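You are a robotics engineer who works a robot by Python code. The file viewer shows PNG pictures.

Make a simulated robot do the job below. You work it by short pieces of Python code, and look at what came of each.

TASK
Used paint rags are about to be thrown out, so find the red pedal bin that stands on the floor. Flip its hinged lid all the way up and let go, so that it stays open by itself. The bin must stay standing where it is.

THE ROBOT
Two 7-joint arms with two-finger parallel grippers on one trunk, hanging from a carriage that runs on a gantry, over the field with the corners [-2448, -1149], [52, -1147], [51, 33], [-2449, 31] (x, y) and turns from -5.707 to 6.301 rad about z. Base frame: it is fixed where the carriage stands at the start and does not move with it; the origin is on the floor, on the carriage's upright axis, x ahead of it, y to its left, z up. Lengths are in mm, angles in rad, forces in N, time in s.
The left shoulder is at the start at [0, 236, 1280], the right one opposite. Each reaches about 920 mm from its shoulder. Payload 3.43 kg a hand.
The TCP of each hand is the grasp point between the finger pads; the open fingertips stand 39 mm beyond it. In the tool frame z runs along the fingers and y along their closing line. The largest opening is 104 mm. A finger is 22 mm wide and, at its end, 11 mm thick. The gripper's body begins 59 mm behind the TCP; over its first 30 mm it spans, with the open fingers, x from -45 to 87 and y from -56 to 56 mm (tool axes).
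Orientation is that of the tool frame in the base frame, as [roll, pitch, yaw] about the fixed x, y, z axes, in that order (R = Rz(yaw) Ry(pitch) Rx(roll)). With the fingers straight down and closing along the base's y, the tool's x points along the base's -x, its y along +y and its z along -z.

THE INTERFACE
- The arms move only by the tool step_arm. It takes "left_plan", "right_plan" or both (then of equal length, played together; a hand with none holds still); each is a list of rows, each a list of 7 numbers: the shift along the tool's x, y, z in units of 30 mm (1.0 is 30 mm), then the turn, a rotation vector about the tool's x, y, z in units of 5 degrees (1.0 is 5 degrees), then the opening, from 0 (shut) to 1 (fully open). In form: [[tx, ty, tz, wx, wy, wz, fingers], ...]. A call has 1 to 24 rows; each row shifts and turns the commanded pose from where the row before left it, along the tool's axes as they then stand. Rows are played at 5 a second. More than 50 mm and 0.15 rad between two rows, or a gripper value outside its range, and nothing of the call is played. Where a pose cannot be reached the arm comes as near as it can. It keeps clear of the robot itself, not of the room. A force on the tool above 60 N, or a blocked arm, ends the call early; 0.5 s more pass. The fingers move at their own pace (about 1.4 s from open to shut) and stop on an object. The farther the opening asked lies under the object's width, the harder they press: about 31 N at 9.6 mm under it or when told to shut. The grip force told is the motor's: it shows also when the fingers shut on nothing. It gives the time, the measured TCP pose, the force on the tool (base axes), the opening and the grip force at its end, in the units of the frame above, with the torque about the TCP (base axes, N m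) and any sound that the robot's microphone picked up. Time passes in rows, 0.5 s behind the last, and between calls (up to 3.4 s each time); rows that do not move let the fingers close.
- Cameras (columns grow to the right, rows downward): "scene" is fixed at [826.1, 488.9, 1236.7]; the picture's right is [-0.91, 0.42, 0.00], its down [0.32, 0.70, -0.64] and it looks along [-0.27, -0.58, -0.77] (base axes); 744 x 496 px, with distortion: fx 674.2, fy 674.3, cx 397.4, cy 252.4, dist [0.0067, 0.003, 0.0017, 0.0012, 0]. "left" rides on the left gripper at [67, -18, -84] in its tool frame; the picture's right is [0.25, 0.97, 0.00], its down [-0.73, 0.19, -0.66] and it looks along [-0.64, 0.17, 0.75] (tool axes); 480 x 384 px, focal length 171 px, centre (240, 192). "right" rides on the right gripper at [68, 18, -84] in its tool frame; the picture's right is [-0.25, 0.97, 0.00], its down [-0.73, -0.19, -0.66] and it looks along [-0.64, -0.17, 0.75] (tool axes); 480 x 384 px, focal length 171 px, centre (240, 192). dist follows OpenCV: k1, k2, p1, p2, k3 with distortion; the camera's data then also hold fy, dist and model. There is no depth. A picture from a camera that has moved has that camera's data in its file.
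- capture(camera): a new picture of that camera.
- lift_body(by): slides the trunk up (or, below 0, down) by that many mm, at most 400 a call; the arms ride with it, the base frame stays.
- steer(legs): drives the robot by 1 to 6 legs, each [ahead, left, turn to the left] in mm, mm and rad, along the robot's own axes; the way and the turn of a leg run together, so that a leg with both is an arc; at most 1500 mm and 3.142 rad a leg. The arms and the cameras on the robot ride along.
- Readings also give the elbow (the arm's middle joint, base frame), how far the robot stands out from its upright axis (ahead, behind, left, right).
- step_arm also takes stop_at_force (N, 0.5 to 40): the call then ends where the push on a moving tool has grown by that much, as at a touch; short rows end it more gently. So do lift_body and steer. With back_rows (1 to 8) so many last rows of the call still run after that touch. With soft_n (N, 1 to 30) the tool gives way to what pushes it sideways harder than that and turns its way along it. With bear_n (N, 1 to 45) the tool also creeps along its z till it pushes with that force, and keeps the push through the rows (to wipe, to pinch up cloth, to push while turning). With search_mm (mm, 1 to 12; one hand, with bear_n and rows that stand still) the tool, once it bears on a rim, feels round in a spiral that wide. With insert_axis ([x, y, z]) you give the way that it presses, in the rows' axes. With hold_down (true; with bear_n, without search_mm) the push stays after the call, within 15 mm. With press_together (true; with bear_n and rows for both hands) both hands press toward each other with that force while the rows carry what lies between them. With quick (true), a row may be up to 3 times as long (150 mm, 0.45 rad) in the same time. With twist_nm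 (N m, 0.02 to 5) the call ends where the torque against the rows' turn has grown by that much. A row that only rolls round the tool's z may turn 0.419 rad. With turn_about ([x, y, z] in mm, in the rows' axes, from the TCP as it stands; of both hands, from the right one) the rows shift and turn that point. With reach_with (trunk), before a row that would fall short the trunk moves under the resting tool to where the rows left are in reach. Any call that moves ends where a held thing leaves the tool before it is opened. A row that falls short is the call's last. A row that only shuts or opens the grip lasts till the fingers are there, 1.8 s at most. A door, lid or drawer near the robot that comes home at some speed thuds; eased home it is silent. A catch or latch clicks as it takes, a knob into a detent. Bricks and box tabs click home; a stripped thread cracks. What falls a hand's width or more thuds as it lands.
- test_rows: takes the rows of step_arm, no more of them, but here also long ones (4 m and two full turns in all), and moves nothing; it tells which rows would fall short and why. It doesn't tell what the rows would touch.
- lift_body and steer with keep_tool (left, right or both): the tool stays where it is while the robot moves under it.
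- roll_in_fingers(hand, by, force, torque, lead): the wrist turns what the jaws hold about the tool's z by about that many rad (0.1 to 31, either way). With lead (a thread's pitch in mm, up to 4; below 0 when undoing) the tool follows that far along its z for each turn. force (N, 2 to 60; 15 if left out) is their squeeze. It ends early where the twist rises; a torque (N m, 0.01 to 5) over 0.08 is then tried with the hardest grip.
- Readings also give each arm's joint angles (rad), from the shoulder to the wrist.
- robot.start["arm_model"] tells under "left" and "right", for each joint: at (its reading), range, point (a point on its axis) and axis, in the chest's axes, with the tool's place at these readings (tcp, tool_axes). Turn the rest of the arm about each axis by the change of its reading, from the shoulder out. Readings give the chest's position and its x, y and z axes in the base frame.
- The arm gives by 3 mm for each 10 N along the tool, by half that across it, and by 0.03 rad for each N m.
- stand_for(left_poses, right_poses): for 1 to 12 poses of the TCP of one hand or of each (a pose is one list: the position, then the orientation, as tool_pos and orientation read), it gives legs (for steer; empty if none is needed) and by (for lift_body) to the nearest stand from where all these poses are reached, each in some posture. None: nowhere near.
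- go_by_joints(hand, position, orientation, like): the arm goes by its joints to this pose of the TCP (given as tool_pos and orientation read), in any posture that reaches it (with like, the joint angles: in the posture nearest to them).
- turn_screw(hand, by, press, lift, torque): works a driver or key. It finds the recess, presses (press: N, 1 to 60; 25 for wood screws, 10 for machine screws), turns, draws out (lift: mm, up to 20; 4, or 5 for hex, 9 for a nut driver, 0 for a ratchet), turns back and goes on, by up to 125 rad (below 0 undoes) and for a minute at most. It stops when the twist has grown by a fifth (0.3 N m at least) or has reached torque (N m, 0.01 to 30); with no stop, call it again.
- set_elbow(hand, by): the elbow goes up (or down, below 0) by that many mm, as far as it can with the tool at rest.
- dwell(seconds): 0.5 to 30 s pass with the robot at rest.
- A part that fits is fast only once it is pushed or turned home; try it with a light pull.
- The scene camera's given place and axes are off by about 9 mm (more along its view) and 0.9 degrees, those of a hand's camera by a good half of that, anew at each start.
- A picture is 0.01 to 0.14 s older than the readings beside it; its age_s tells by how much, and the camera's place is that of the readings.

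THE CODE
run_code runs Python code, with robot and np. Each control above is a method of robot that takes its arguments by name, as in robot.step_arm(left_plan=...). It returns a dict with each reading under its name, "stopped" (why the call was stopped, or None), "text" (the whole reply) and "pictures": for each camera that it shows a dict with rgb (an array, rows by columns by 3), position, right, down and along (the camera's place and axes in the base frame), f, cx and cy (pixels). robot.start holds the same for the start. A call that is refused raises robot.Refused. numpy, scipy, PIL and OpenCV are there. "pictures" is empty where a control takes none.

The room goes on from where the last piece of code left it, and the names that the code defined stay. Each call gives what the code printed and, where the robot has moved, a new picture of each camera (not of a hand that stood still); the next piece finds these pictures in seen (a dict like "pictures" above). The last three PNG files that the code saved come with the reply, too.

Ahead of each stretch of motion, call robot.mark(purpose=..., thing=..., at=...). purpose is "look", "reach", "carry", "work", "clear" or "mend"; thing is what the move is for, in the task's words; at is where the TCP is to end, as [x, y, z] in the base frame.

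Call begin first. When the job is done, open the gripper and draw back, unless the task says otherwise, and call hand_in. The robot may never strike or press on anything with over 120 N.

Request:
begin()

```text
The code runs in /workdir/runs/start0.
clock: 0.0
left_tool_pos: [360.2, 180.8, 779.3]
left_orientation: [3.142, 0.001, 3.141]
left_contact_force: [0.9, -0.6, -0.1]
left_ft_torque: [-0.01, 0.01, 0.0]
left_finger_gap: 104.1
left_gripper_force: 0.1
left_joint angles: [-0.152, -0.545, 0.752, 1.47, 0.696, -2.065, 0.85]
left_elbow: [-14.0, 239.5, 992.4]
right_tool_pos: [301.8, -130.6, 734.3]
right_orientation: [-3.14, -0.001, 3.141]
right_contact_force: [0.1, -0.1, -0.3]
right_ft_torque: [0.03, 0.01, -0.01]
right_finger_gap: 103.5
right_gripper_force: 0.0
right_joint angles: [-0.333, -0.595, 0.572, 1.599, 0.618, -1.915, 0.951]
right_elbow: [-56.0, -254.9, 984.1]
trunk travel left (down, up): [-294.0, 346.0]
robot x, y, heading: [1.4, 4.1, 0.002]
stands out: [424.0, 171.0, 317.0, 338.0]
chest position: [0.5, -0.6, 1280.5]
chest axes: [[1.0, 0.0, 0.0], [0.0, 1.0, 0.0], [0.0, 0.0, 1.0]]
at 0 s; pictures: scene, right, left
```

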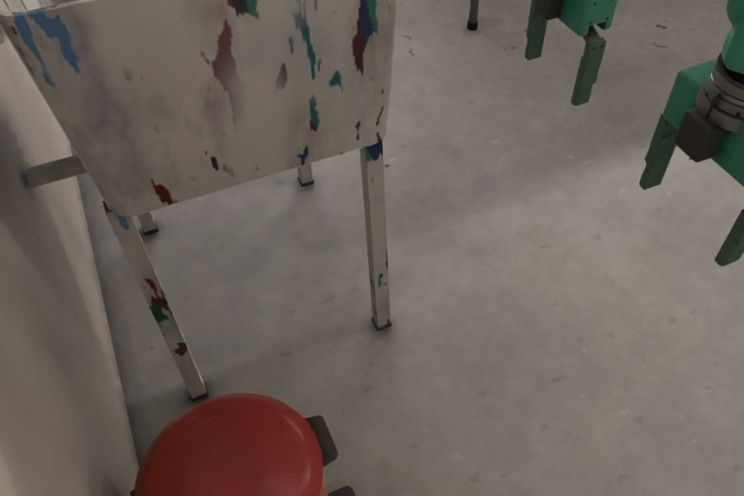

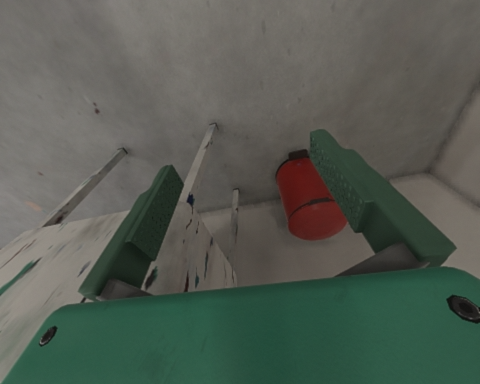

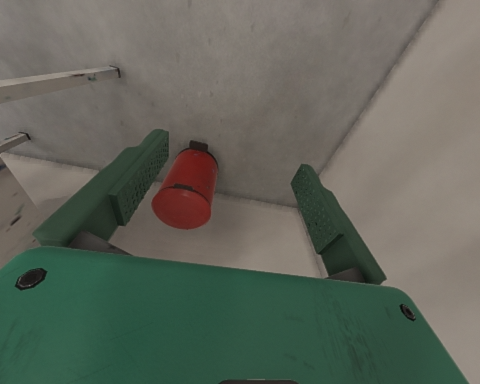

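```python
from PIL import Image
import cv2
S=robot.start
print(S.keys())
P=S['pictures']
for k,v in P.items():
    print(k,{a:b for a,b in v.items() if a!='rgb'})
print(S['arm_model'])
def crop(p,box,s,name,gain=1.0):
    im=Image.fromarray(np.clip(255*(p['rgb']/255.)**(1/gain),0,255).astype(np.uint8)).crop(box)
    im=im.resize((int(im.width*s),int(im.height*s)),Image.BICUBIC); im.save(name)
crop(P['scene'],(100,370,380,496),4,'a.png',1.5)
crop(P['right'],(260,130,370,250),8,'b.png',1.5)
crop(P['left'],(135,125,245,245),8,'c.png',1.5)
```

```text
dict_keys(['stopped', 'text', 'clock', 'left_tool_pos', 'left_orientation', 'left_contact_force', 'left_ft_torque', 'left_finger_gap', 'left_gripper_force', 'left_joint angles', 'left_elbow', 'right_tool_pos', 'right_orientation', 'right_contact_force', 'right_ft_torque', 'right_finger_gap', 'right_gripper_force', 'right_joint angles', 'right_elbow', 'trunk travel left (down, up)', 'robot x, y, heading', 'stands out', 'chest position', 'chest axes', 'pictures', 'arm_model'])
scene {'position': array([ 826.1,  488.9, 1236.7]), 'right': array([-0.9083,  0.4183,  0.    ]), 'down': array([ 0.3205,  0.696 , -0.6426]), 'along': array([-0.2688, -0.5837, -0.7662]), 'f': 674.2, 'cx': 397.4, 'cy': 252.4, 'fy': 674.3, 'dist': array([0.0067, 0.003 , 0.0017, 0.0012, 0.    ]), 'model': 'radial', 'age_s': 0.046}
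right {'position': array([ 235.5, -114.6,  815.9]), 'right': array([0.2524, 0.9676, 0.0015]), 'down': array([ 0.7291, -0.1911,  0.6572]), 'along': array([ 0.6362, -0.1648, -0.7538]), 'f': 171.3, 'cx': 240.0, 'cy': 192.0, 'age_s': 0.017}
left {'position': array([292.4, 162.1, 862.5]), 'right': array([-2.541e-01,  9.672e-01,  1.000e-04]), 'down': array([0.7292, 0.1915, 0.657 ]), 'along': array([ 0.6355,  0.167 , -0.7539]), 'f': 171.3, 'cx': 240.0, 'cy': 192.0, 'age_s': 0.024}
{'left': {'at': [-0.15219, -0.54507, 0.75171, 1.46992, 0.69708, -2.06472, 0.84928], 'range': [[-1.8675, 1.8675], [-1.15192, 2.16421], [-0.45379, 1.65806], [0.03491, 2.56563], [-2.86234, 2.86234], [-2.86234, 2.86234], [-3.00197, 3.00197]], 'point': [[0.0, 235.9, 102.8], [0.0, 235.9, 0.0], [-82.9, 248.6, -138.2], [-13.8, 238.0, -288.8], [108.6, 219.3, -313.4], [360.3, 180.6, -286.4], [360.3, 180.6, -356.4]], 'axis': [[0.0, 0.0, 1.0], [-0.1517, -0.9884, 0.0], [-0.1517, -0.9884, 0.0], [-0.1517, -0.9884, 0.0], [-0.9829, 0.1508, -0.1054], [-0.6502, -0.5719, 0.5001], [-0.0001, 0.0, 1.0]], 'slides': [False, False, False, False, False, False, False], 'tcp': [360.3, 180.6, -500.9], 'tool_axes': [[-1.0, 0.0, -0.0001], [0.0, 1.0, 0.0], [0.0001, 0.0, -1.0]]}, 'right': {'at': [-0.33301, -0.59586, 0.57212, 1.59802, 0.6175, -1.91532, 0.95033], 'range': [[-1.8675, 1.8675], [-1.15192, 2.16421], [-0.45379, 1.65806], [0.03491, 2.56563], [-2.86234, 2.86234], [-2.86234, 2.86234], [-3.00197, 3.00197]], 'point': [[0.0, -235.9, 102.8], [0.0, -235.9, 0.0], [-85.8, -265.6, -133.8], [-54.0, -254.6, -296.4], [60.1, -215.1, -333.5], [302.1, -131.4, -332.6], [302.1, -131.5, -402.6]], 'axis': [[0.0, 0.0, -1.0], [0.3269, -0.9451, 0.0], [0.3269, -0.9451, 0.0], [0.3269, -0.9451, 0.0], [0.9451, 0.3269, 0.0034], [0.7051, -0.5032, -0.4996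], [0.0005, -0.0004, -1.0]], 'slides': [False, False, False, False, False, False, False], 'tcp': [302.2, -131.5, -547.1], 'tool_axes': [[-1.0, -0.0006, -0.0005], [-0.0006, 1.0, -0.0004], [0.0005, -0.0004, -1.0]]}}
at 0 s; pictures: a.png, b.png, c.png
```

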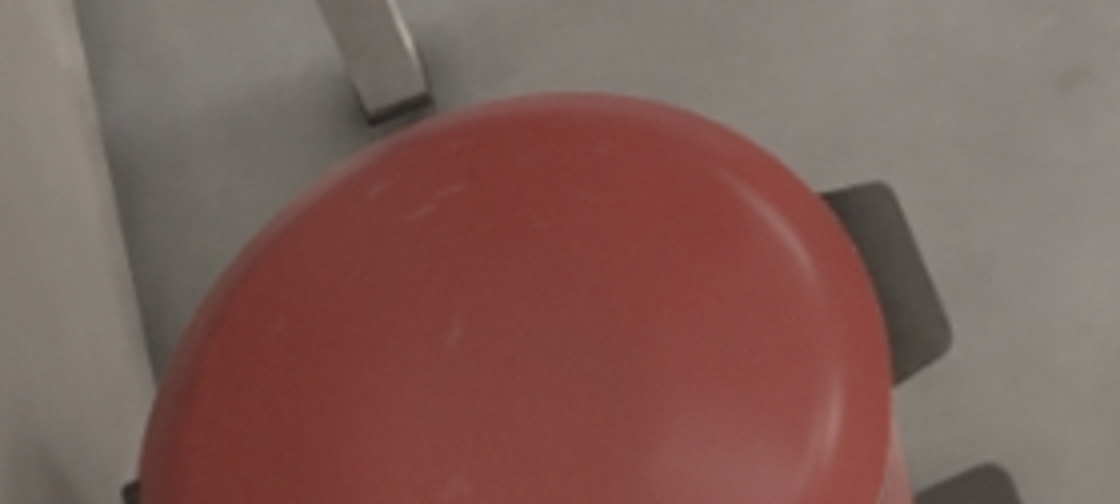

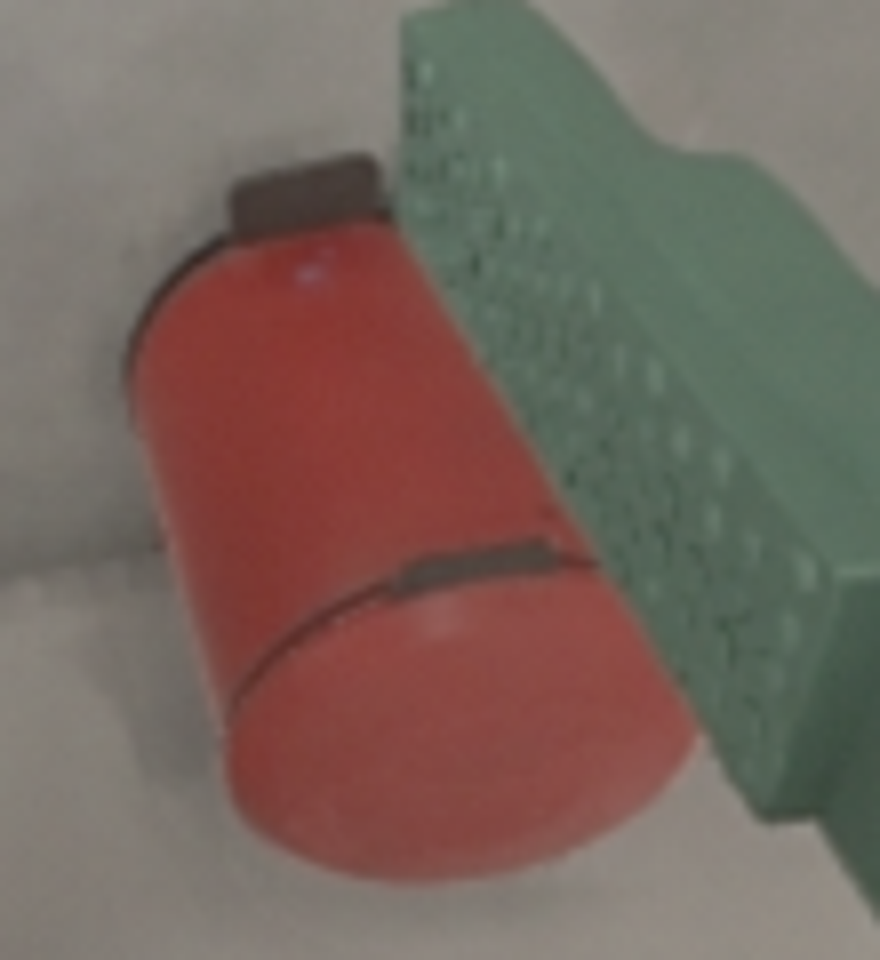

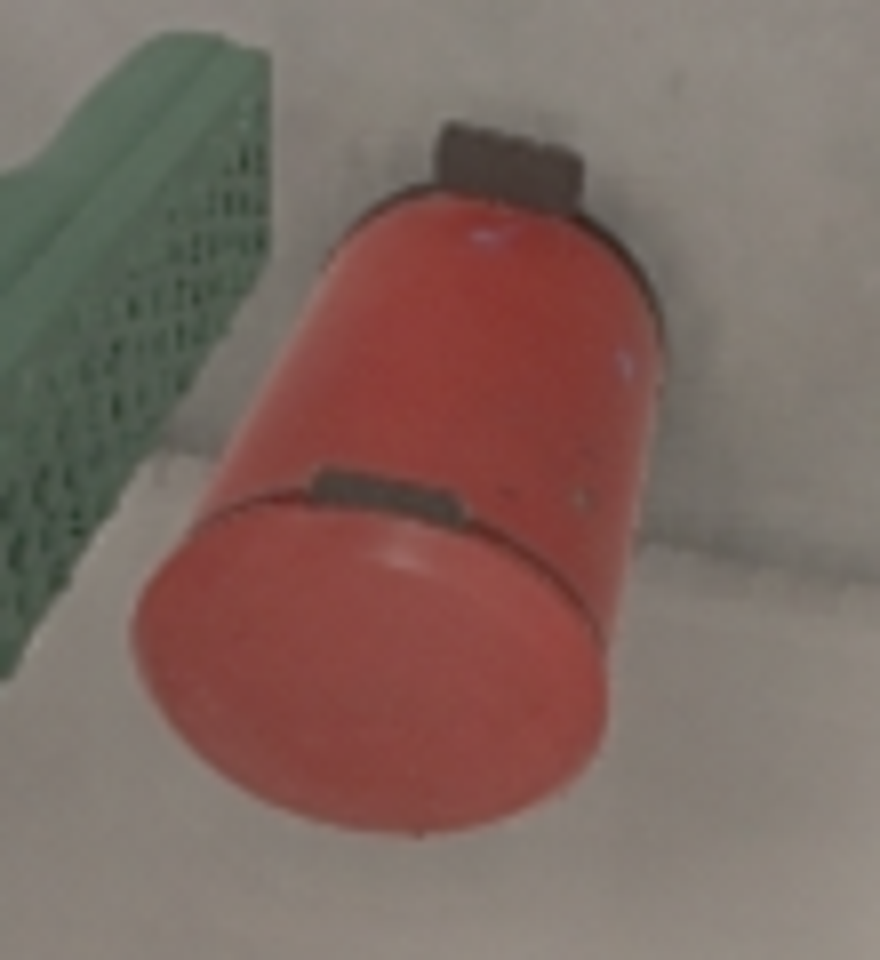

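```python
np.set_printoptions(precision=3,suppress=True)
def ray(p,u,v):
    if 'dist' in p:
        K=np.array([[p['f'],0,p['cx']],[0,p['fy'],p['cy']],[0,0,1]])
        x,y=cv2.undistortPoints(np.array([[[u,v]]],float),K,np.array(p['dist']))[0,0]
    else: x,y=(u-p['cx'])/p['f'],(v-p['cy'])/p['f']
    d=p['right']*x+p['down']*y+p['along']
    return np.array(p['position']),d/np.linalg.norm(d)
def proj(p,X):
    X=np.atleast_2d(X)-p['position']
    c=np.stack([X@p['right'],X@p['down'],X@p['along']],1)
    if 'dist' in p:
        K=np.array([[p['f'],0,p['cx']],[0,p['fy'],p['cy']],[0,0,1]])
        return cv2.projectPoints(c,np.zeros(3),np.zeros(3),K,np.array(p['dist']))[0][:,0]
    return np.stack([c[:,0]/c[:,2]*p['f']+p['cx'],c[:,1]/c[:,2]*p['f']+p['cy']],1)
def tri(rs):
    A=np.zeros((3,3));b=np.zeros(3)
    for o,d in rs:
        M=np.eye(3)-np.outer(d,d);A+=M;b+=M@o
    X=np.linalg.solve(A,b)
    return X,[round(float(np.linalg.norm(np.cross(X-o,d))),1) for o,d in rs]
def onz(r,z):
    o,d=r; return o+d*(z-o[2])/d[2]
sc=lambda u,v:ray(P['scene'],100+u/4-.5,370+v/4-.5)
rr=lambda u,v:ray(P['right'],260+u/8-.5,130+v/8-.5)
ll=lambda u,v:ray(P['left'],135+u/8-.5,125+v/8-.5)
print('tab -y',tri([sc(888,178),rr(400,565),ll(315,467)]))
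print('tab +y',tri([sc(958,350),rr(555,538),ll(464,495)]))
print('pedal -y',tri([sc(1003,460),rr(230,183),ll(442,120)]))
print('pedal +y',tri([rr(378,150),ll(588,150)]))
print('leg1',tri([ray(P['scene'],382,326),ray(P['right'],214,125),ray(P['left'],118,72)]))
print('leg2',tri([ray(P['scene'],198,396),ray(P['right'],236,190),ray(P['left'],26,136)]))
for uv in [(135,455),(100,280),(78,180)]: print('wall',onz(ray(P['scene'],*uv),0))
for uv in [(218,193),(295,207),(5,152),(440,0)]: print('wall l',onz(ray(P['left'],*uv),0))
for uv in [(200,212),(280,201),(430,173),(479,82)]: print('wall r',onz(ray(P['right'],*uv),0))
```

```text
tab -y (array([741.006,  28.874, 345.105]), [9.3, 1.1, 9.3])
tab +y (array([741.959,  98.951, 344.079]), [9.4, 0.6, 9.5])
pedal -y (array([711.702,  18.361,  22.318]), [10.1, 3.5, 12.4])
pedal +y (array([701.065, 103.961,  43.188]), [4.9, 4.9])
leg1 (array([ 505.317, -310.86 ,  -33.578]), [12.7, 7.5, 14.9])
leg2 (array([ 777.684, -294.343,  230.937]), [187.5, 57.9, 202.4])
wall [1058.694 -204.981    0.   ]
wall [1052.25  -666.173    0.   ]
wall [ 1051.669 -1031.646     0.   ]
wall l [1065.57   212.581    0.   ]
wall l [1057.582  774.366    0.   ]
wall l [1065.902 -982.811    0.   ]
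wall l [ 15.455 788.124   0.   ]
wall r [1033.296 -612.093    0.   ]
wall r [1067.882  -56.604    0.   ]
wall r [1061.54   804.736    0.   ]
wall r [597.083 794.584   0.   ]
at 0 s; pictures: none, as the robot has not moved
```

```python
def avg(cam,n=4):
    ps=[robot.capture(camera=cam)['pictures'][cam] for i in range(n)]
    p=dict(ps[0]); p['rgb']=np.mean([q['rgb'].astype(float) for q in ps],0); return p
A={c:avg(c) for c in ['scene','left','right']}
from scipy.spatial.transform import Rotation as Rot
def RM(o): return Rot.from_euler('xyz',o).as_matrix()
def show(p,box,s,name,pts=[],gain=1.5):
    im=Image.fromarray(np.clip(255*(p['rgb']/255.)**(1/gain),0,255).astype(np.uint8)).crop(box)
    im=np.array(im.resize((int(im.width*s),int(im.height*s)),Image.BICUBIC))
    if len(pts):
        for u,v in proj(p,np.array(pts)):
            if abs(u)<1e4 and abs(v)<1e4: cv2.circle(im,(int((u+.5-box[0])*s),int((v+.5-box[1])*s)),2,(255,255,0),-1)
    Image.fromarray(im).save(name)
pts=[]
for h in ['left','right']:
    R=RM(S[h+'_orientation']);g=S[h+'_finger_gap']/2
    for sy in(-1,1):
        for x in(-11,11):
            for y in (g,g+11): pts.append(S[h+'_tool_pos']+R@np.array([x,sy*y,39]))
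show(A['scene'],(500,0,744,290),4,'a.png',pts,1.8)
show(A['left'],(0,0,480,384),2.5,'b.png',pts[:8])
show(A['right'],(0,0,480,384),2.5,'c.png',pts[8:])
```

```text
at 0 s; pictures: a.png, b.png, c.png
```

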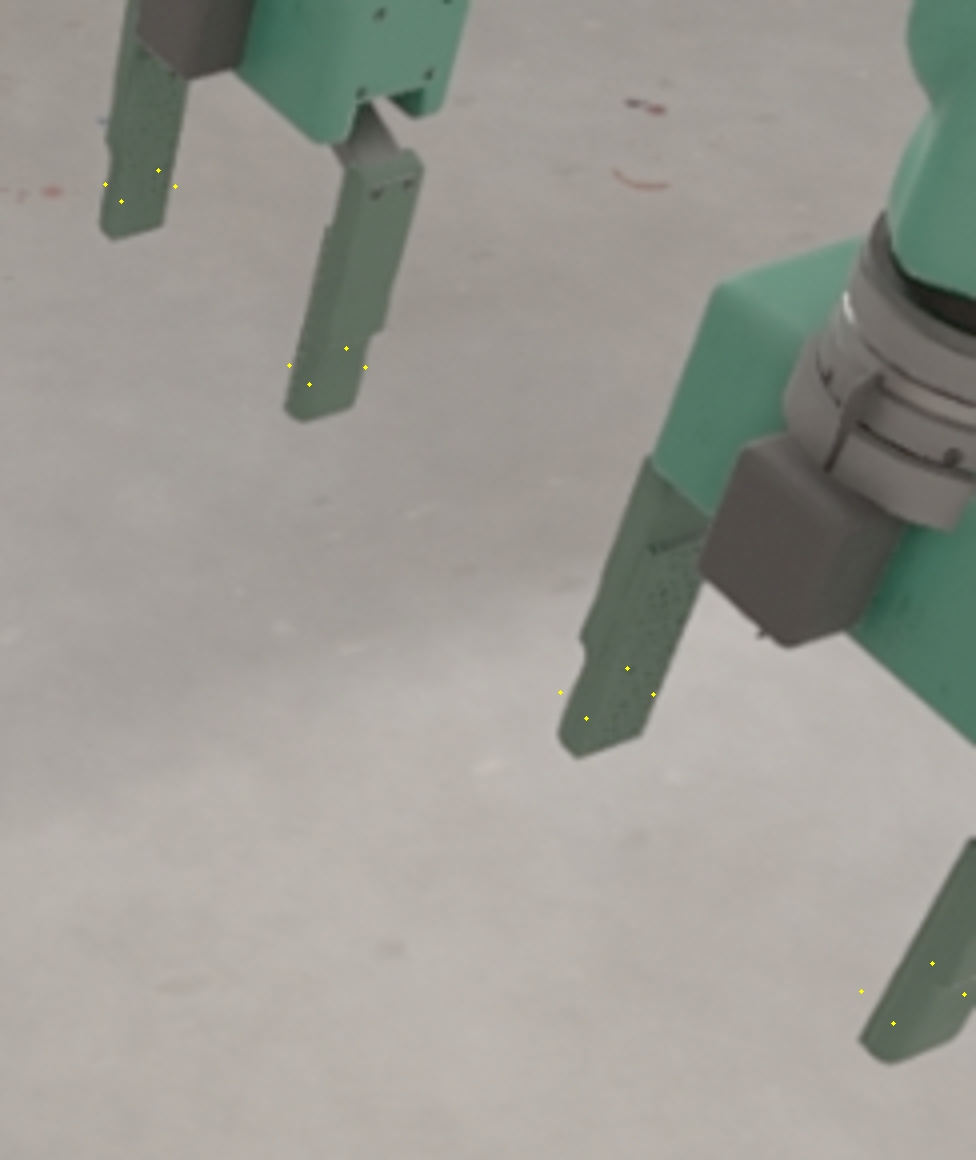

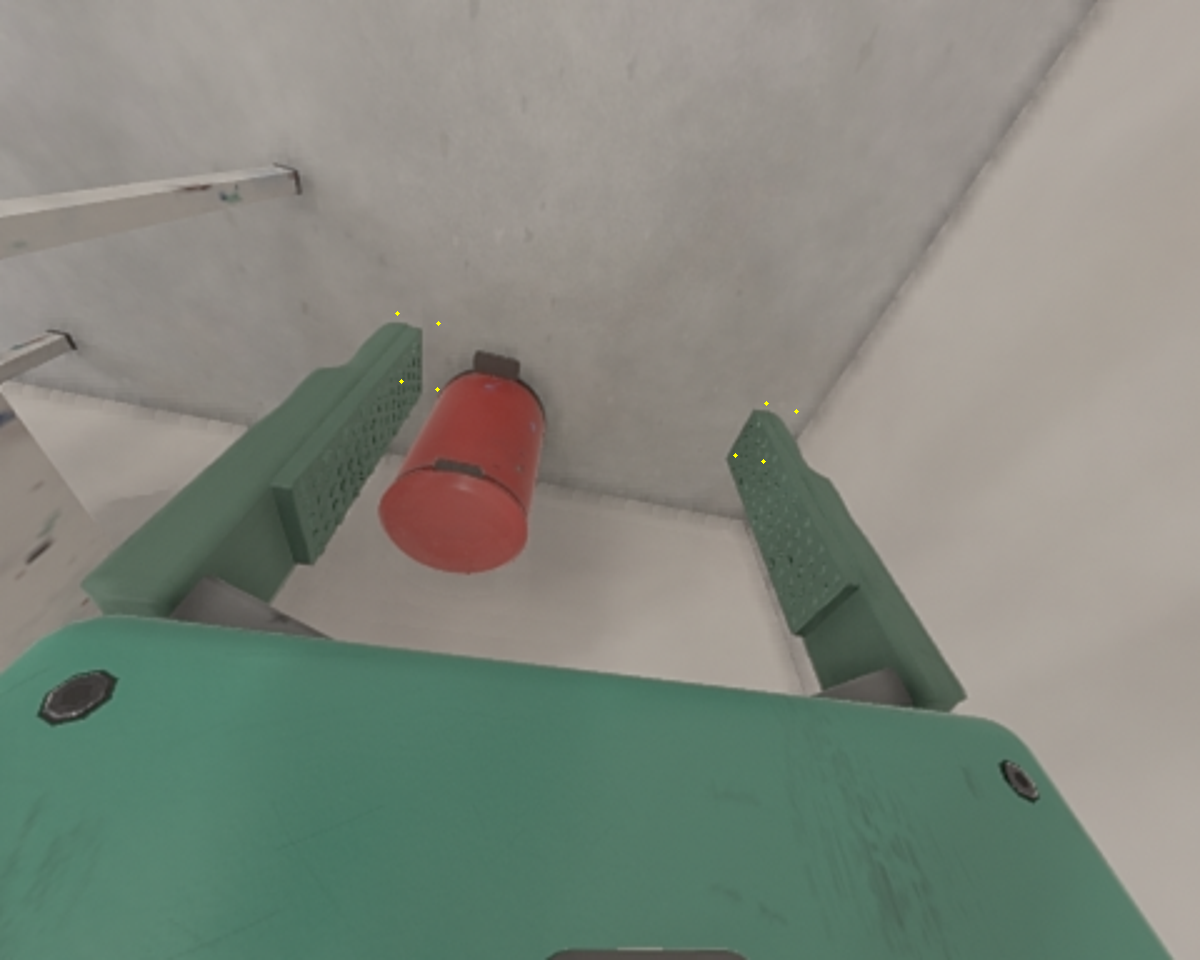

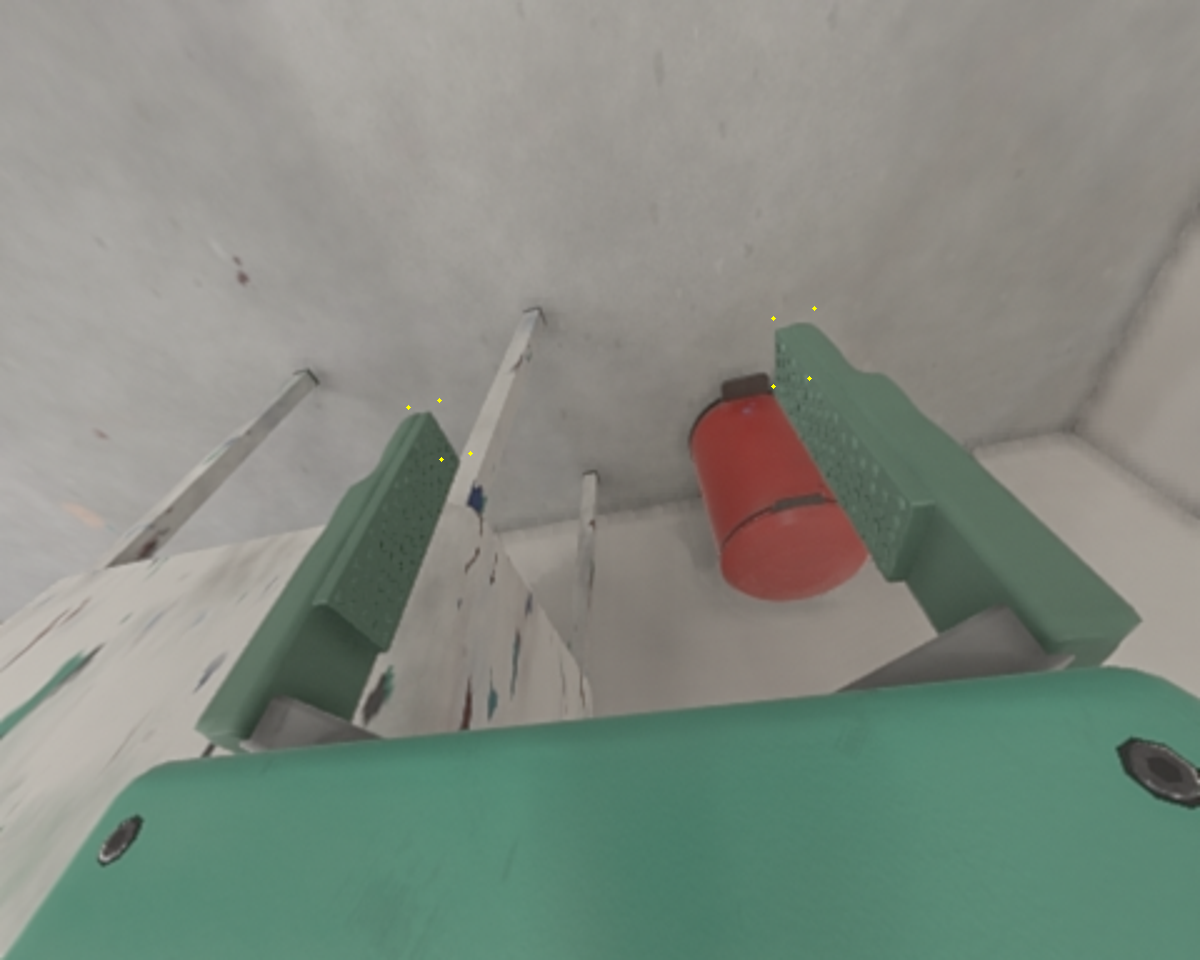

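```python
from scipy.optimize import least_squares
def adj(p,q,Rt=np.eye(3)):
    p=dict(p); R=Rot.from_rotvec(Rt@q[3:]).as_matrix()
    p['position']=p['position']+Rt@q[:3]
    for k in('right','down','along'): p[k]=R@p[k]
    return p
def fp(h,x,sy,out,st=S):
    return st[h+'_tool_pos']+RM(st[h+'_orientation'])@np.array([x,sy*(st[h+'_finger_gap']/2+out),39])
s4=lambda u,v:(500+u/4-.5,v/4-.5); h25=lambda u,v:(u/2.5-.5,v/2.5-.5)
known=[('scene',fp('right',-11,-1,10),s4(100,224)),('scene',fp('right',-11,-1,0),s4(112,240)),('scene',fp('right',11,-1,0),s4(163,226)),
('scene',fp('right',-11,1,0),s4(285,408)),('scene',fp('right',-11,1,10),s4(301,423)),('scene',fp('right',11,1,10),s4(354,405)),
('scene',fp('left',-11,-1,10),s4(557,738)),('scene',fp('left',-11,-1,0),s4(577,759)),('scene',fp('left',11,-1,0),s4(642,735)),
('scene',fp('left',-11,1,0),s4(859,1042)),('scene',fp('left',-11,1,10),s4(886,1066)),('scene',fp('left',11,1,10),s4(955,1037)),
('left',fp('left',11,-1,0),h25(422,329)),('left',fp('left',-11,-1,0),h25(421,394)),('left',fp('left',11,1,0),h25(753,409)),('left',fp('left',-11,1,0),h25(727,459)),
('right',fp('right',11,1,0),h25(776,329)),('right',fp('right',-11,1,0),h25(775,397)),('right',fp('right',11,-1,0),h25(430,412)),('right',fp('right',-11,-1,0),h25(459,462))]
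a=lambda u,v:(100+u/4-.5,370+v/4-.5); b=lambda u,v:(260+u/8-.5,130+v/8-.5); c=lambda u,v:(135+u/8-.5,125+v/8-.5)
free=[({'scene':a(888,178),'right':b(400,567),'left':c(315,469)},None),
({'scene':a(958,350),'right':b(555,540),'left':c(464,497)},None),
({'scene':a(1003,460),'right':b(230,183),'left':c(442,120)},None),
({'scene':(391,326),'right':h25(541,307),'left':h25(298,169)},0),
({'scene':(193,402),'left':h25(77,349)},0),
({'scene':(209,396),'right':h25(597,471),'left':h25(69,333)},0)]
wl=[('scene',(135,455)),('scene',(100,280)),('scene',(78,180)),('left',h25(545,484)),('left',h25(740,520)),('left',h25(15,383)),('right',h25(505,531)),('right',h25(695,498)),('right',h25(1070,432))]
X0=[tri([ray(A[k],*uv) for k,uv in f.items()])[0] for f,_ in free]
def cams(x):
    return {'scene':adj(A['scene'],x[:6]),'left':adj(A['left'],x[6:12],RM(S['left_orientation'])),'right':adj(A['right'],x[12:18],RM(S['right_orientation']))}
def res(x):
    C=cams(x); r=[x[:3]/7,x[3:6]/.011,x[6:9]/3.5,x[9:12]/.006,x[12:15]/3.5,x[15:18]/.006]
    for k,X,uv in known: r.append((proj(C[k],X)[0]-uv)/1.2)
    for i,(f,z) in enumerate(free):
        X=x[20+3*i:23+3*i]
        for k,uv in f.items(): r.append((proj(C[k],X)[0]-uv)/.8)
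        if z is not None: r.append([(X[2]-z)/2])
    for k,uv in wl:
        X=onz(ray(C[k],*uv),0); r.append([(X[0]-x[18]-x[19]*X[1])/(5 if k=='scene' else 12)])
    return np.concatenate(r)
sol=least_squares(res,np.r_[np.zeros(18),1060,0,np.ravel(X0)],x_scale='jac',loss='soft_l1')
x=sol.x;Q=x[:18].reshape(3,6);print(Q,x[18:20],x[20:].reshape(-1,3),res(x).round(1))
C=cams(x)
# lid silhouette
sil=[('scene',a(*p)) for p in[(140,450),(165,375),(230,255),(320,175),(450,110),(570,92),(700,118),(820,195),(870,290),(892,390),(885,470)]]+[('left',c(*p)) for p in[(132,630),(165,565),(260,503),(530,565),(595,650),(608,720),(165,710),(570,785)]]+[('right',b(*p)) for p in [(226,760),(255,685),(330,622),(590,566),(697,740),(250,830)]]
def r2(q):
    return [np.linalg.norm(onz(ray(C[k],*uv),q[2])[:2]-q[:2])-q[3] for k,uv in sil]
s2=least_squares(r2,[880,60,350,115]);print(s2.x,np.round(s2.fun,1))
q=s2.x;zt=x[22]
for uv in[(888,178),(958,350),(820,193),(893,388),(122,487),(138,480)]: print(uv,onz(ray(C['scene'],*a(*uv)),zt))
circ=[[q[0]+q[3]*np.cos(t),q[1]+q[3]*np.sin(t),z] for t in np.linspace(0,6.28,60) for z in(q[2],0)]
show(C['scene'],(100,370,380,496),4,'a.png',circ);show(C['right'],(260,130,370,250),8,'b.png',circ);show(C['left'],(135,125,245,245),8,'c.png',circ)
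print('sink',tri([ray(C['scene'],384,140),ray(C['right'],*h25(478,512))]))
```

```text
[[-5.644 -4.244  2.077 -0.01   0.001 -0.002]
 [ 1.103  3.026  1.709 -0.005  0.004 -0.002]
 [ 0.997  0.912  6.514 -0.002 -0.009 -0.003]] [1052.198    0.007] [[ 732.185   28.566  355.508]
 [ 733.022   97.83   353.959]
 [ 702.675   18.564   42.469]
 [ 483.57  -287.865    0.578]
 [ 923.659 -292.544   -0.723]
 [ 890.879 -291.466   -0.292]] [ -0.8  -0.6   0.3  -0.9   0.1  -0.2   0.3   0.9   0.5  -0.9   0.7  -0.4
   0.3   0.3   1.9  -0.3  -1.5  -0.5  -0.6   0.5   0.1   0.2   0.6  -0.1
  -0.8  -0.5  -0.5  -0.    0.2   0.   -0.4  -0.1   0.5   0.5   0.9   0.4
  -0.6  -1.1  -0.1   0.    0.5  -0.2   0.   -0.3   0.5   0.2   0.4  -0.1
  -0.8   0.4  -0.3  -0.4  -0.3  -0.1  -0.1  -0.4   1.    0.7   0.    0.2
   0.3   0.3  -0.8  -0.4  -0.1   0.1   0.4   0.1  -0.4  -0.4   0.2   0.2
   0.    0.6  -0.5  -0.3  -0.3   0.7   0.2  -0.   -0.5  -0.9   0.3   0.1
  -0.8 127.7  24.6  -0.4   0.   -0.5  -0.5  -0.6 130.9  26.4  -0.1   0.3
  -0.4  -0.    0.4  -0.3   1.   -0.5  -0.2   0.1]
[878.015  62.342 350.475 126.712] [-0.1 -0.1  3.8  3.5  3.7  2.9  1.1  1.9 -1.1 -1.1 -2.  -3.2 -6.9 -0.2
  0.2 -3.3 -0.3 -4.4  2.6 -3.3  0.7  3.1  4.5 -0.8 -1. ]
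(888, 178) [732.135  28.271 355.508]
(958, 350) [733.084  98.456 355.508]
(820, 193) [756.16   23.497 355.508]
(893, 388) [758.001 101.641 355.508]
(122, 487) [1001.215   25.354  355.508]
(138, 480) [995.979  25.233 355.508]
sink (array([ 485.666, -296.271,  526.091]), [0.4, 0.4])
at 0 s; pictures: a.png, b.png, c.png
```

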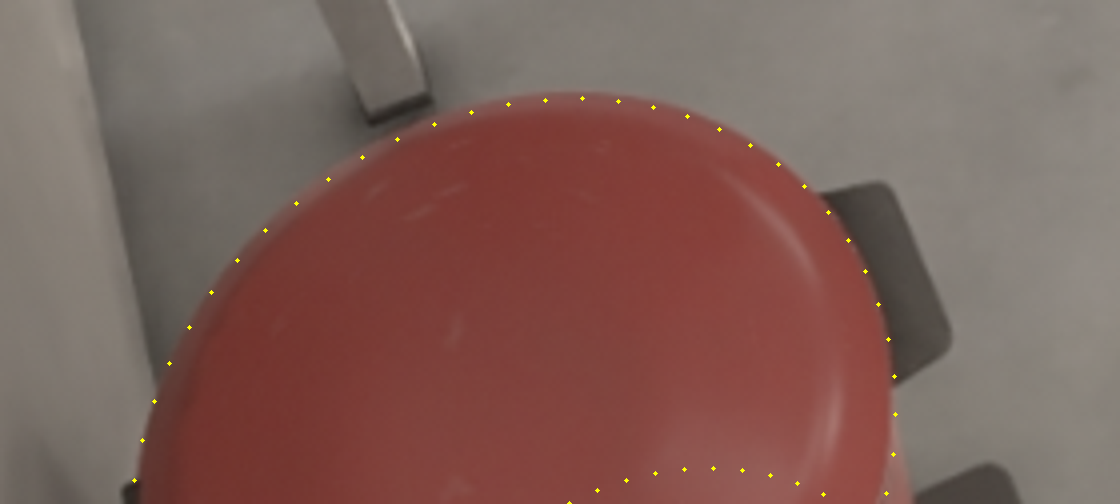

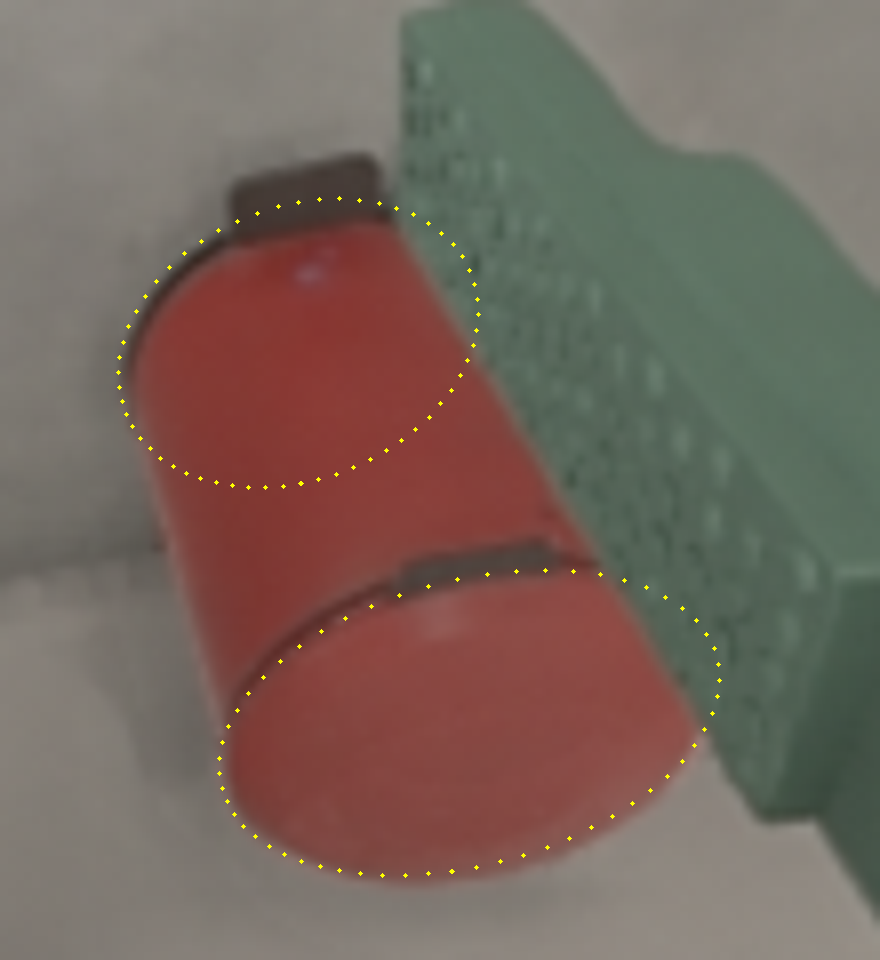

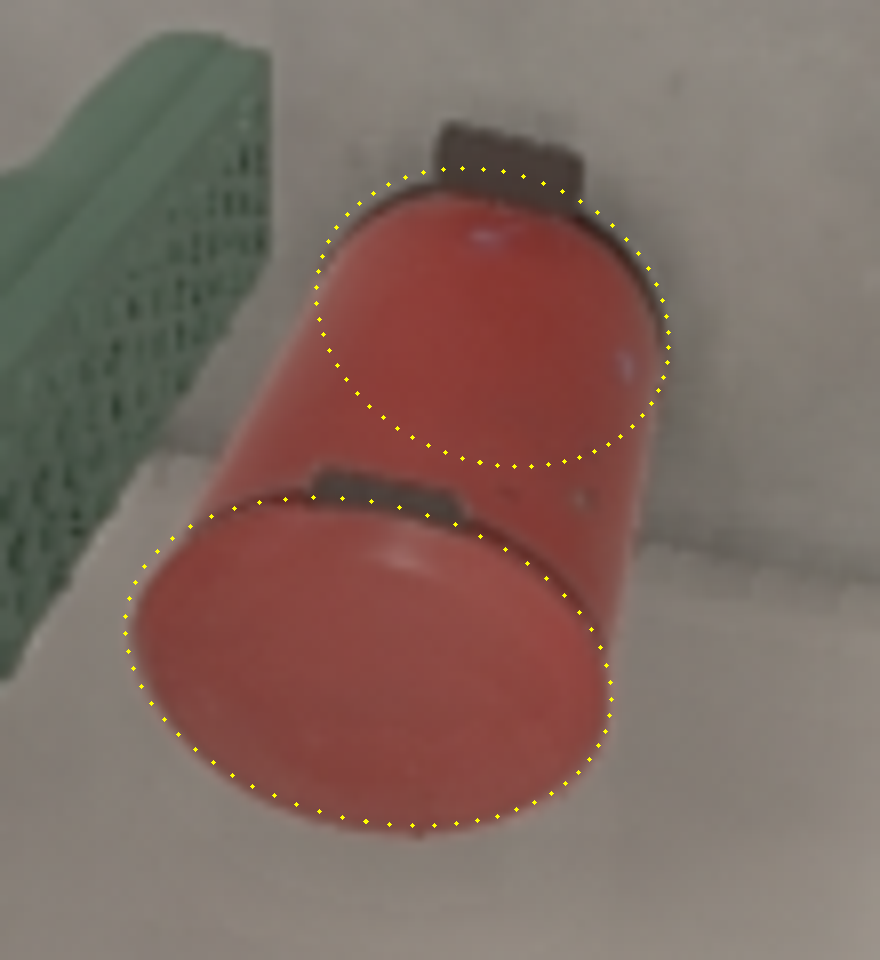

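```python
free=free[:4]+[({'scene':(209,396),'right':h25(597,471)},0),({'scene':(313,183),'right':h25(308,368),'left':h25(69,333)},0)]
X0=[tri([ray(A[k],*uv) for k,uv in f.items()])[0] for f,_ in free]
sol=least_squares(res,np.r_[np.zeros(18),1060,0,np.ravel(X0)],x_scale='jac',loss='soft_l1')
x=sol.x;Q=x[:18].reshape(3,6);print(Q,x[18:20],x[20:].reshape(-1,3),res(x).round(1)[58:])
C=cams(x)
# sink's near upright edge
for uv in [(384,140),(391,70),(396,2)]:
    o,d=ray(C['scene'],*uv)
    print([ (o+d*(yy-o[1])/d[1]).round() for yy in(-296,-275,-255)])
def Rp(phi,yaw=0):
    p=np.radians(phi); z=np.array([np.cos(p),0,-np.sin(p)]); y=np.array([0,1.,0])
    return Rot.from_euler('z',yaw).as_matrix()@np.stack([np.cross(y,z),y,z],1)
H=np.array([1003,63,350.])
def pose(th,phi,r=257,L=42):
    t=np.radians(th); R=Rp(phi)
    return H+r*np.array([-np.cos(t),0,np.sin(t)])-R@np.array([-11,0,L]),R
def p6(p,R): return list(map(float,np.r_[p,Rot.from_matrix(R).as_euler('xyz')]))
for phi in (20,30):
    print(robot.stand_for(left_poses=[p6(*pose(t,phi)) for t in(-5,20,45,70,90,100)])['text'])
M=S['arm_model']['left']
def fk(q,M=M):
    T=np.eye(4);pts=[]
    for i in range(7):
        R=Rot.from_rotvec(np.array(M['axis'][i])*(q[i]-M['at'][i])).as_matrix();p=np.array(M['point'][i])
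        pts.append(T[:3,:3]@p+T[:3,3]);E=np.eye(4);E[:3,:3]=R;E[:3,3]=p-R@p;T=T@E
    return T[:3,:3]@M['tcp']+T[:3,3],T[:3,:3]@np.array(M['tool_axes']).T,pts
lo,hi=np.array(M['range']).T
def ik(p,R,ch,hd,q0):
    Rc=Rot.from_euler('z',hd).as_matrix();pl=Rc.T@(p-ch);Rl=Rc.T@R
    def f(q):
        a_,b_,_=fk(q);return np.r_[a_-pl,300*Rot.from_matrix(Rl.T@b_).as_rotvec(),2*(q-q0)]
    s=least_squares(f,np.clip(q0,lo+.051,hi-.051),bounds=(lo+.05,hi-.05));return s.x,np.linalg.norm(s.fun[:6]),ch+Rc@fk(s.x)[2][3]
for hd,ch in[(-.7,[45,0,1000]),(-.85,[45,10,1000])]:
    q=np.array(M['at'])
    for t in(-5,20,45,70,90,100):
        q,e,el=ik(*pose(t,25),np.array(ch),hd,q);print(hd,t,q,round(e,1),el.round())
```

```text
[[-5.806 -4.347  0.214 -0.009  0.003 -0.001]
 [ 0.553  4.538  0.773 -0.     0.011  0.006]
 [ 0.427  0.983  6.699  0.001 -0.005 -0.006]] [1046.973    0.003] [[ 730.311   27.527  352.216]
 [ 731.066   97.049  350.744]
 [ 699.778   16.6     36.25 ]
 [ 479.702 -290.409   -0.305]
 [ 889.13  -288.399    0.087]
 [ 531.459 -650.354    0.108]] [ -0.   -0.1  -0.3   0.1   0.7   0.   -0.1  -0.2  -0.1  -0.1   1.    0.
   0.1  -0.1  -0.6   0.1   0.8   0.2   0.1  -0.8  -0.3  -0.6   1.    1.2
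  -0.2  -0.1  -0.    0.1  -0.4   0.   -0.1  51.4  37.9   3.4  -5.5 -96.1
   0.1   0.7  -0.2  -0.    0.1  -0.3   0.1  -0.4  -0.2  -0.1]
[array([ 485., -296.,  525.]), array([ 494., -275.,  544.]), array([ 503., -255.,  562.])]
[array([ 472., -296.,  654.]), array([ 481., -275.,  669.]), array([ 490., -255.,  684.])]
[array([ 463., -296.,  760.]), array([ 473., -275.,  773.]), array([ 482., -255.,  785.])]
legs: None
by: None
legs: None
by: None
-0.7 -5 [ 0.34   0.05  -0.01   0.902 -1.921 -0.421  2.319] 0.3 [246. 162. 678.]
-0.7 20 [ 0.355 -0.472  0.801  0.849 -1.273 -0.368  1.598] 0.1 [210. 176. 715.]
-0.7 45 [ 0.405 -0.541  1.247  0.608 -0.857 -0.38   1.15 ] 0.1 [245. 166. 763.]
-0.7 70 [ 0.461 -0.174  1.249  0.31  -0.608 -0.39   0.88 ] 0.0 [325. 149. 797.]
-0.7 90 [ 0.496  0.362  0.829  0.161 -0.609 -0.336  0.844] 0.0 [414. 136. 824.]
-0.7 100 [ 0.511  0.767  0.31   0.22  -0.729 -0.277  0.935] 0.1 [464. 129. 840.]
-0.85 -5 [ 0.506 -0.057  0.008  1.001 -1.923 -0.402  2.301] 0.3 [241. 159. 675.]
-0.85 20 [ 0.522 -0.572  0.8    0.951 -1.273 -0.35   1.583] 0.1 [209. 170. 715.]
-0.85 45 [ 0.573 -0.676  1.278  0.713 -0.829 -0.366  1.108] 0.1 [243. 160. 762.]
-0.85 70 [ 0.628 -0.338  1.329  0.411 -0.54  -0.394  0.806] 0.0 [322. 143. 790.]
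-0.85 90 [ 0.663  0.165  1.005  0.215 -0.502 -0.355  0.738] 0.0 [409. 130. 812.]
-0.85 100 [ 0.677  0.494  0.654  0.189 -0.577 -0.3    0.785] 0.0 [458. 124. 826.]
at 0 s; pictures: scene
```

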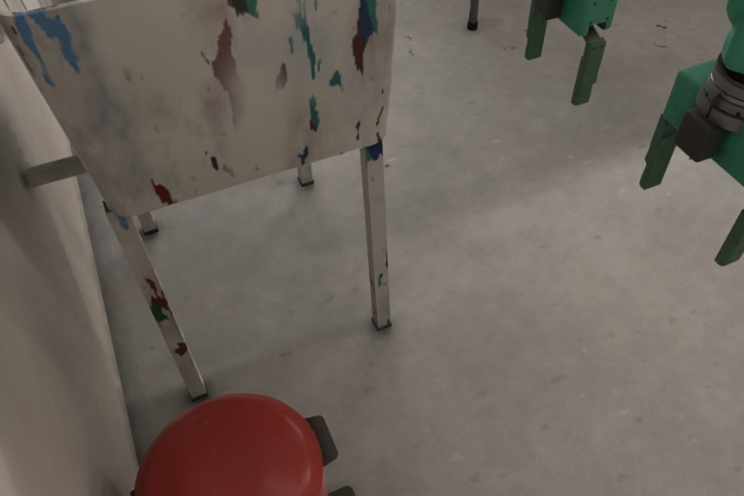

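```python
free=free[:5]
X0=X0[:5]
sol=least_squares(res,np.r_[np.zeros(18),1060,0,np.ravel(X0)],x_scale='jac',loss='soft_l1')
x=sol.x;Q=x[:18].reshape(3,6);print(Q,x[18:20],x[20:].reshape(-1,3));C=cams(x)
q=np.array(M['at']);ok=True
for s in np.linspace(0,1,6):
    q,e,el=ik(np.array(S['left_tool_pos']),RM(S['left_orientation']),np.array([44*s,0,1280]),-.9*s,q);print(q,round(e,1),el.round());ok&=e<2
th=-.9;V=np.array([[np.sin(th),-(1-np.cos(th))],[1-np.cos(th),np.sin(th)]])/th
al=np.linalg.solve(V,[42,8]);print(al)
if ok:
    robot.mark(purpose='reach',thing='lid of the red pedal bin',at=[360,181,495])
    r=robot.steer(legs=[[float(al[0]),float(al[1]),th]],keep_tool='left');print(r['text'])
    if not r['stopped']:
        r=robot.lift_body(by=-285);print(r['text'])
```

```text
[[-4.54  -4.077  1.293 -0.009  0.003 -0.001]
 [ 0.625  3.557  1.445 -0.004  0.009  0.001]
 [ 0.609  0.941  6.394 -0.001 -0.006 -0.004]] [1048.8      0.005] [[ 731.225   28.283  352.977]
 [ 732.021   97.666  351.471]
 [ 700.77    18.067   38.448]
 [ 481.042 -288.454   -0.006]
 [ 889.758 -288.365    0.017]]
[-0.152 -0.546  0.752  1.472  0.697 -2.064  0.848] 0.0 [-14. 238. 991.]
[ 0.016 -0.721  0.746  1.635  0.682 -2.038  0.846] 0.0 [-13. 243. 998.]
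[ 0.207 -0.885  0.715  1.793  0.653 -1.983  0.805] 0.0 [ -14.  238. 1012.]
[ 0.439 -1.035  0.661  1.939  0.612 -1.903  0.712] 0.0 [ -15.  219. 1033.]
[ 0.741 -1.102  0.502  2.115  0.578 -1.831  0.556] 0.0 [ -14.  173. 1052.]
[ 1.155 -1.102  0.292  2.282  0.551 -1.773  0.294] 0.0 [   1.   87. 1068.]
[35.526 26.353]
clock: 8.0
left_tool_pos: [361.2, 179.5, 779.6]
left_orientation: [-3.14, 0.003, 3.132]
left_contact_force: [-0.1, 1.3, -0.3]
left_ft_torque: [-0.03, -0.01, 0.0]
left_finger_gap: 104.1
left_gripper_force: 0.0
left_joint angles: [1.096, -1.18, 0.415, 2.215, 0.538, -1.742, 0.335]
left_elbow: [-1.5, 107.9, 1076.8]
right_tool_pos: [124.9, -310.4, 732.4]
right_orientation: [3.142, 0.0, 2.235]
right_contact_force: [0.0, -0.4, 0.8]
right_ft_torque: [0.02, -0.03, 0.0]
right_finger_gap: 103.5
right_gripper_force: 0.1
right_joint angles: [-0.333, -0.595, 0.572, 1.599, 0.618, -1.915, 0.951]
right_elbow: [-194.0, -107.3, 986.8]
trunk travel left (down, up): [-294.0, 346.0]
robot x, y, heading: [42.5, 8.6, -0.908]
stands out: [365.0, 177.0, 419.0, 338.0]
chest position: [41.8, 8.9, 1280.1]
chest axes: [[0.6171, -0.7868, -0.0001], [0.7868, 0.6171, 0.0], [0.0, -0.0001, 1.0]]
clock: 11.9
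left_tool_pos: [359.6, 179.1, 494.0]
left_orientation: [3.141, 0.003, 3.132]
left_contact_force: [0.3, -0.1, 1.2]
left_ft_torque: [-0.01, 0.01, -0.01]
left_finger_gap: 104.1
left_gripper_force: 0.0
left_joint angles: [1.096, -1.176, 0.41, 2.217, 0.536, -1.74, 0.335]
left_elbow: [-2.2, 110.5, 789.8]
right_tool_pos: [124.4, -310.8, 449.6]
right_orientation: [3.142, 0.0, 2.235]
right_contact_force: [-0.2, -0.2, 0.7]
right_ft_torque: [-0.02, -0.03, 0.0]
right_finger_gap: 103.5
right_gripper_force: 0.0
right_joint angles: [-0.333, -0.59, 0.564, 1.602, 0.618, -1.918, 0.951]
right_elbow: [-191.6, -107.6, 700.3]
trunk travel left (down, up): [-9.0, 631.0]
robot x, y, heading: [42.5, 8.5, -0.908]
stands out: [366.0, 177.0, 419.0, 338.0]
chest position: [41.5, 7.9, 996.0]
chest axes: [[0.6171, -0.7869, 0.0], [0.7869, 0.6171, 0.0], [0.0, 0.0, 1.0]]
at 12 s; pictures: scene, right, left
```

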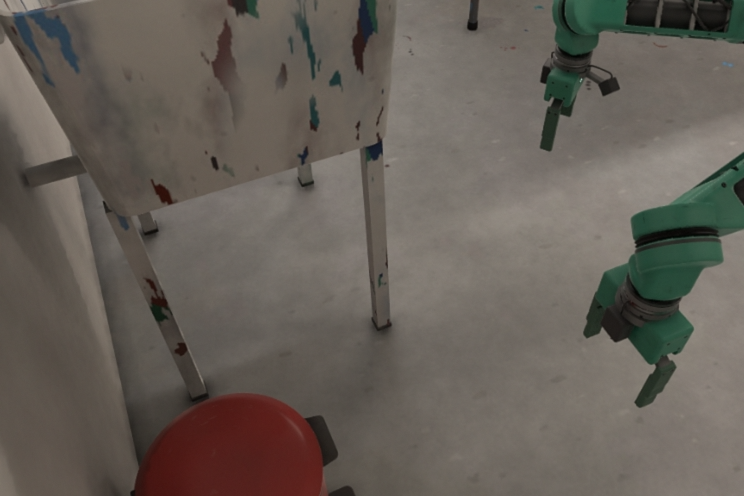

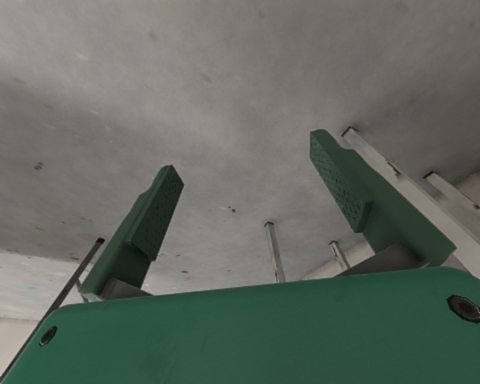

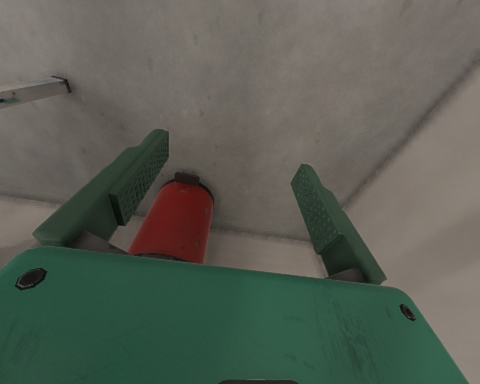

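```python
def cur(r): return np.array(r['left_tool_pos']),RM(r['left_orientation'])
def rows(p0,R0,poses,g):
    out=[]
    for i,(p,R) in enumerate(poses):
        gi=g[i] if hasattr(g,'__len__') else g
        out.append([float(v) for v in np.r_[R0.T@(p-p0)/30,np.degrees(Rot.from_matrix(R0.T@R).as_rotvec())/5,gi]]);p0,R0=p,R
    return out
def ease(n,k=2):
    w=np.minimum(1,np.minimum(np.arange(1,n+1),np.arange(n,0,-1))/(k+1.));return np.cumsum(w)/w.sum()
def line(p0,R0,p1,R1,n,k=2):
    w=Rot.from_matrix(R0.T@R1).as_rotvec()
    return [(p0+(p1-p0)*s,R0@Rot.from_rotvec(w*s).as_matrix()) for s in ease(n,k)]
def tip(X,phi,L=42): return np.array(X,float)-Rp(phi)@np.array([-11,0,L]),Rp(phi)
H=np.array([1001,62,348.])
p0,R0=cur(r)
pre=line(p0,R0,*tip([695,63,340],25),13)
print(pre[-1][0])
t=robot.test_rows(left_plan=rows(p0,R0,pre+[pose(t,25) for t in(-4,10,25,40,55,70,85,93,100)],0));print(t['text'])
```

```text
[652.286  63.    347.781]
every row is in reach
at 12 s; pictures: scene
```

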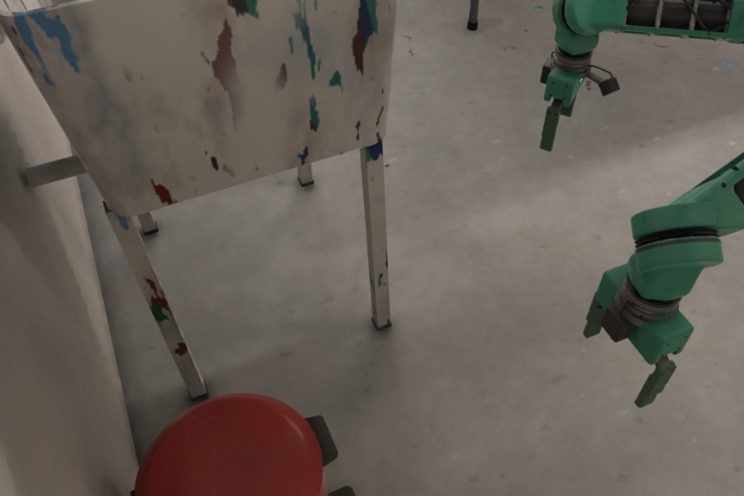

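```python
pre=line(p0,R0,*tip([690,63,338],25),13)
robot.mark(purpose='reach',thing='lid of the red pedal bin',at=[float(v) for v in pre[-1][0]])
r=robot.step_arm(left_plan=rows(p0,R0,pre,np.clip(1-np.arange(1,14)/9,0,1)));print(r['text'])
def views(r,n=3):
    return {'scene':adj(avg('scene',n),Q[0]),'left':adj(avg('left',n),Q[1],RM(r['left_orientation']))}
C1=views(r);r1=r
p,R=cur(r)
pts=[x[20:23],x[23:26]]+[p+R@np.array([a_,b_,42]) for a_ in(-11,11) for b_ in(-11,11)]
show(C1['scene'],(280,370,440,496),7,'a.png',pts);show(C1['left'],(100,80,340,272),5,'b.png',pts)
```

```text
clock: 15.1
left_tool_pos: [647.9, 62.6, 344.6]
left_orientation: [-3.14, 1.13, -3.137]
left_contact_force: [0.3, -1.0, -0.2]
left_ft_torque: [0.02, -0.02, 0.03]
left_finger_gap: 0.0
left_gripper_force: 28.9
left_joint angles: [0.522, -0.209, -0.141, 1.356, -1.719, -0.417, 2.119]
left_elbow: [177.4, 172.3, 670.9]
right_tool_pos: [124.4, -310.6, 447.8]
right_orientation: [3.142, 0.0, 2.235]
right_contact_force: [-0.9, -0.4, 0.2]
right_ft_torque: [0.02, 0.02, -0.01]
right_finger_gap: 103.5
right_gripper_force: 0.1
right_joint angles: [-0.333, -0.618, 0.613, 1.58, 0.618, -1.916, 0.951]
right_elbow: [-191.6, -107.6, 700.3]
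left joints allow a turn about the tool's z of: [5.236, -0.873]
trunk travel left (down, up): [-9.0, 631.0]
robot x, y, heading: [42.5, 8.5, -0.908]
stands out: [365.0, 174.0, 536.0, 340.0]
chest position: [41.7, 8.3, 992.6]
chest axes: [[0.6171, -0.7869, 0.0], [0.7869, 0.6171, 0.0], [0.0, 0.0, 1.0]]
at 15 s; pictures: scene, left, a.png, b.png
```

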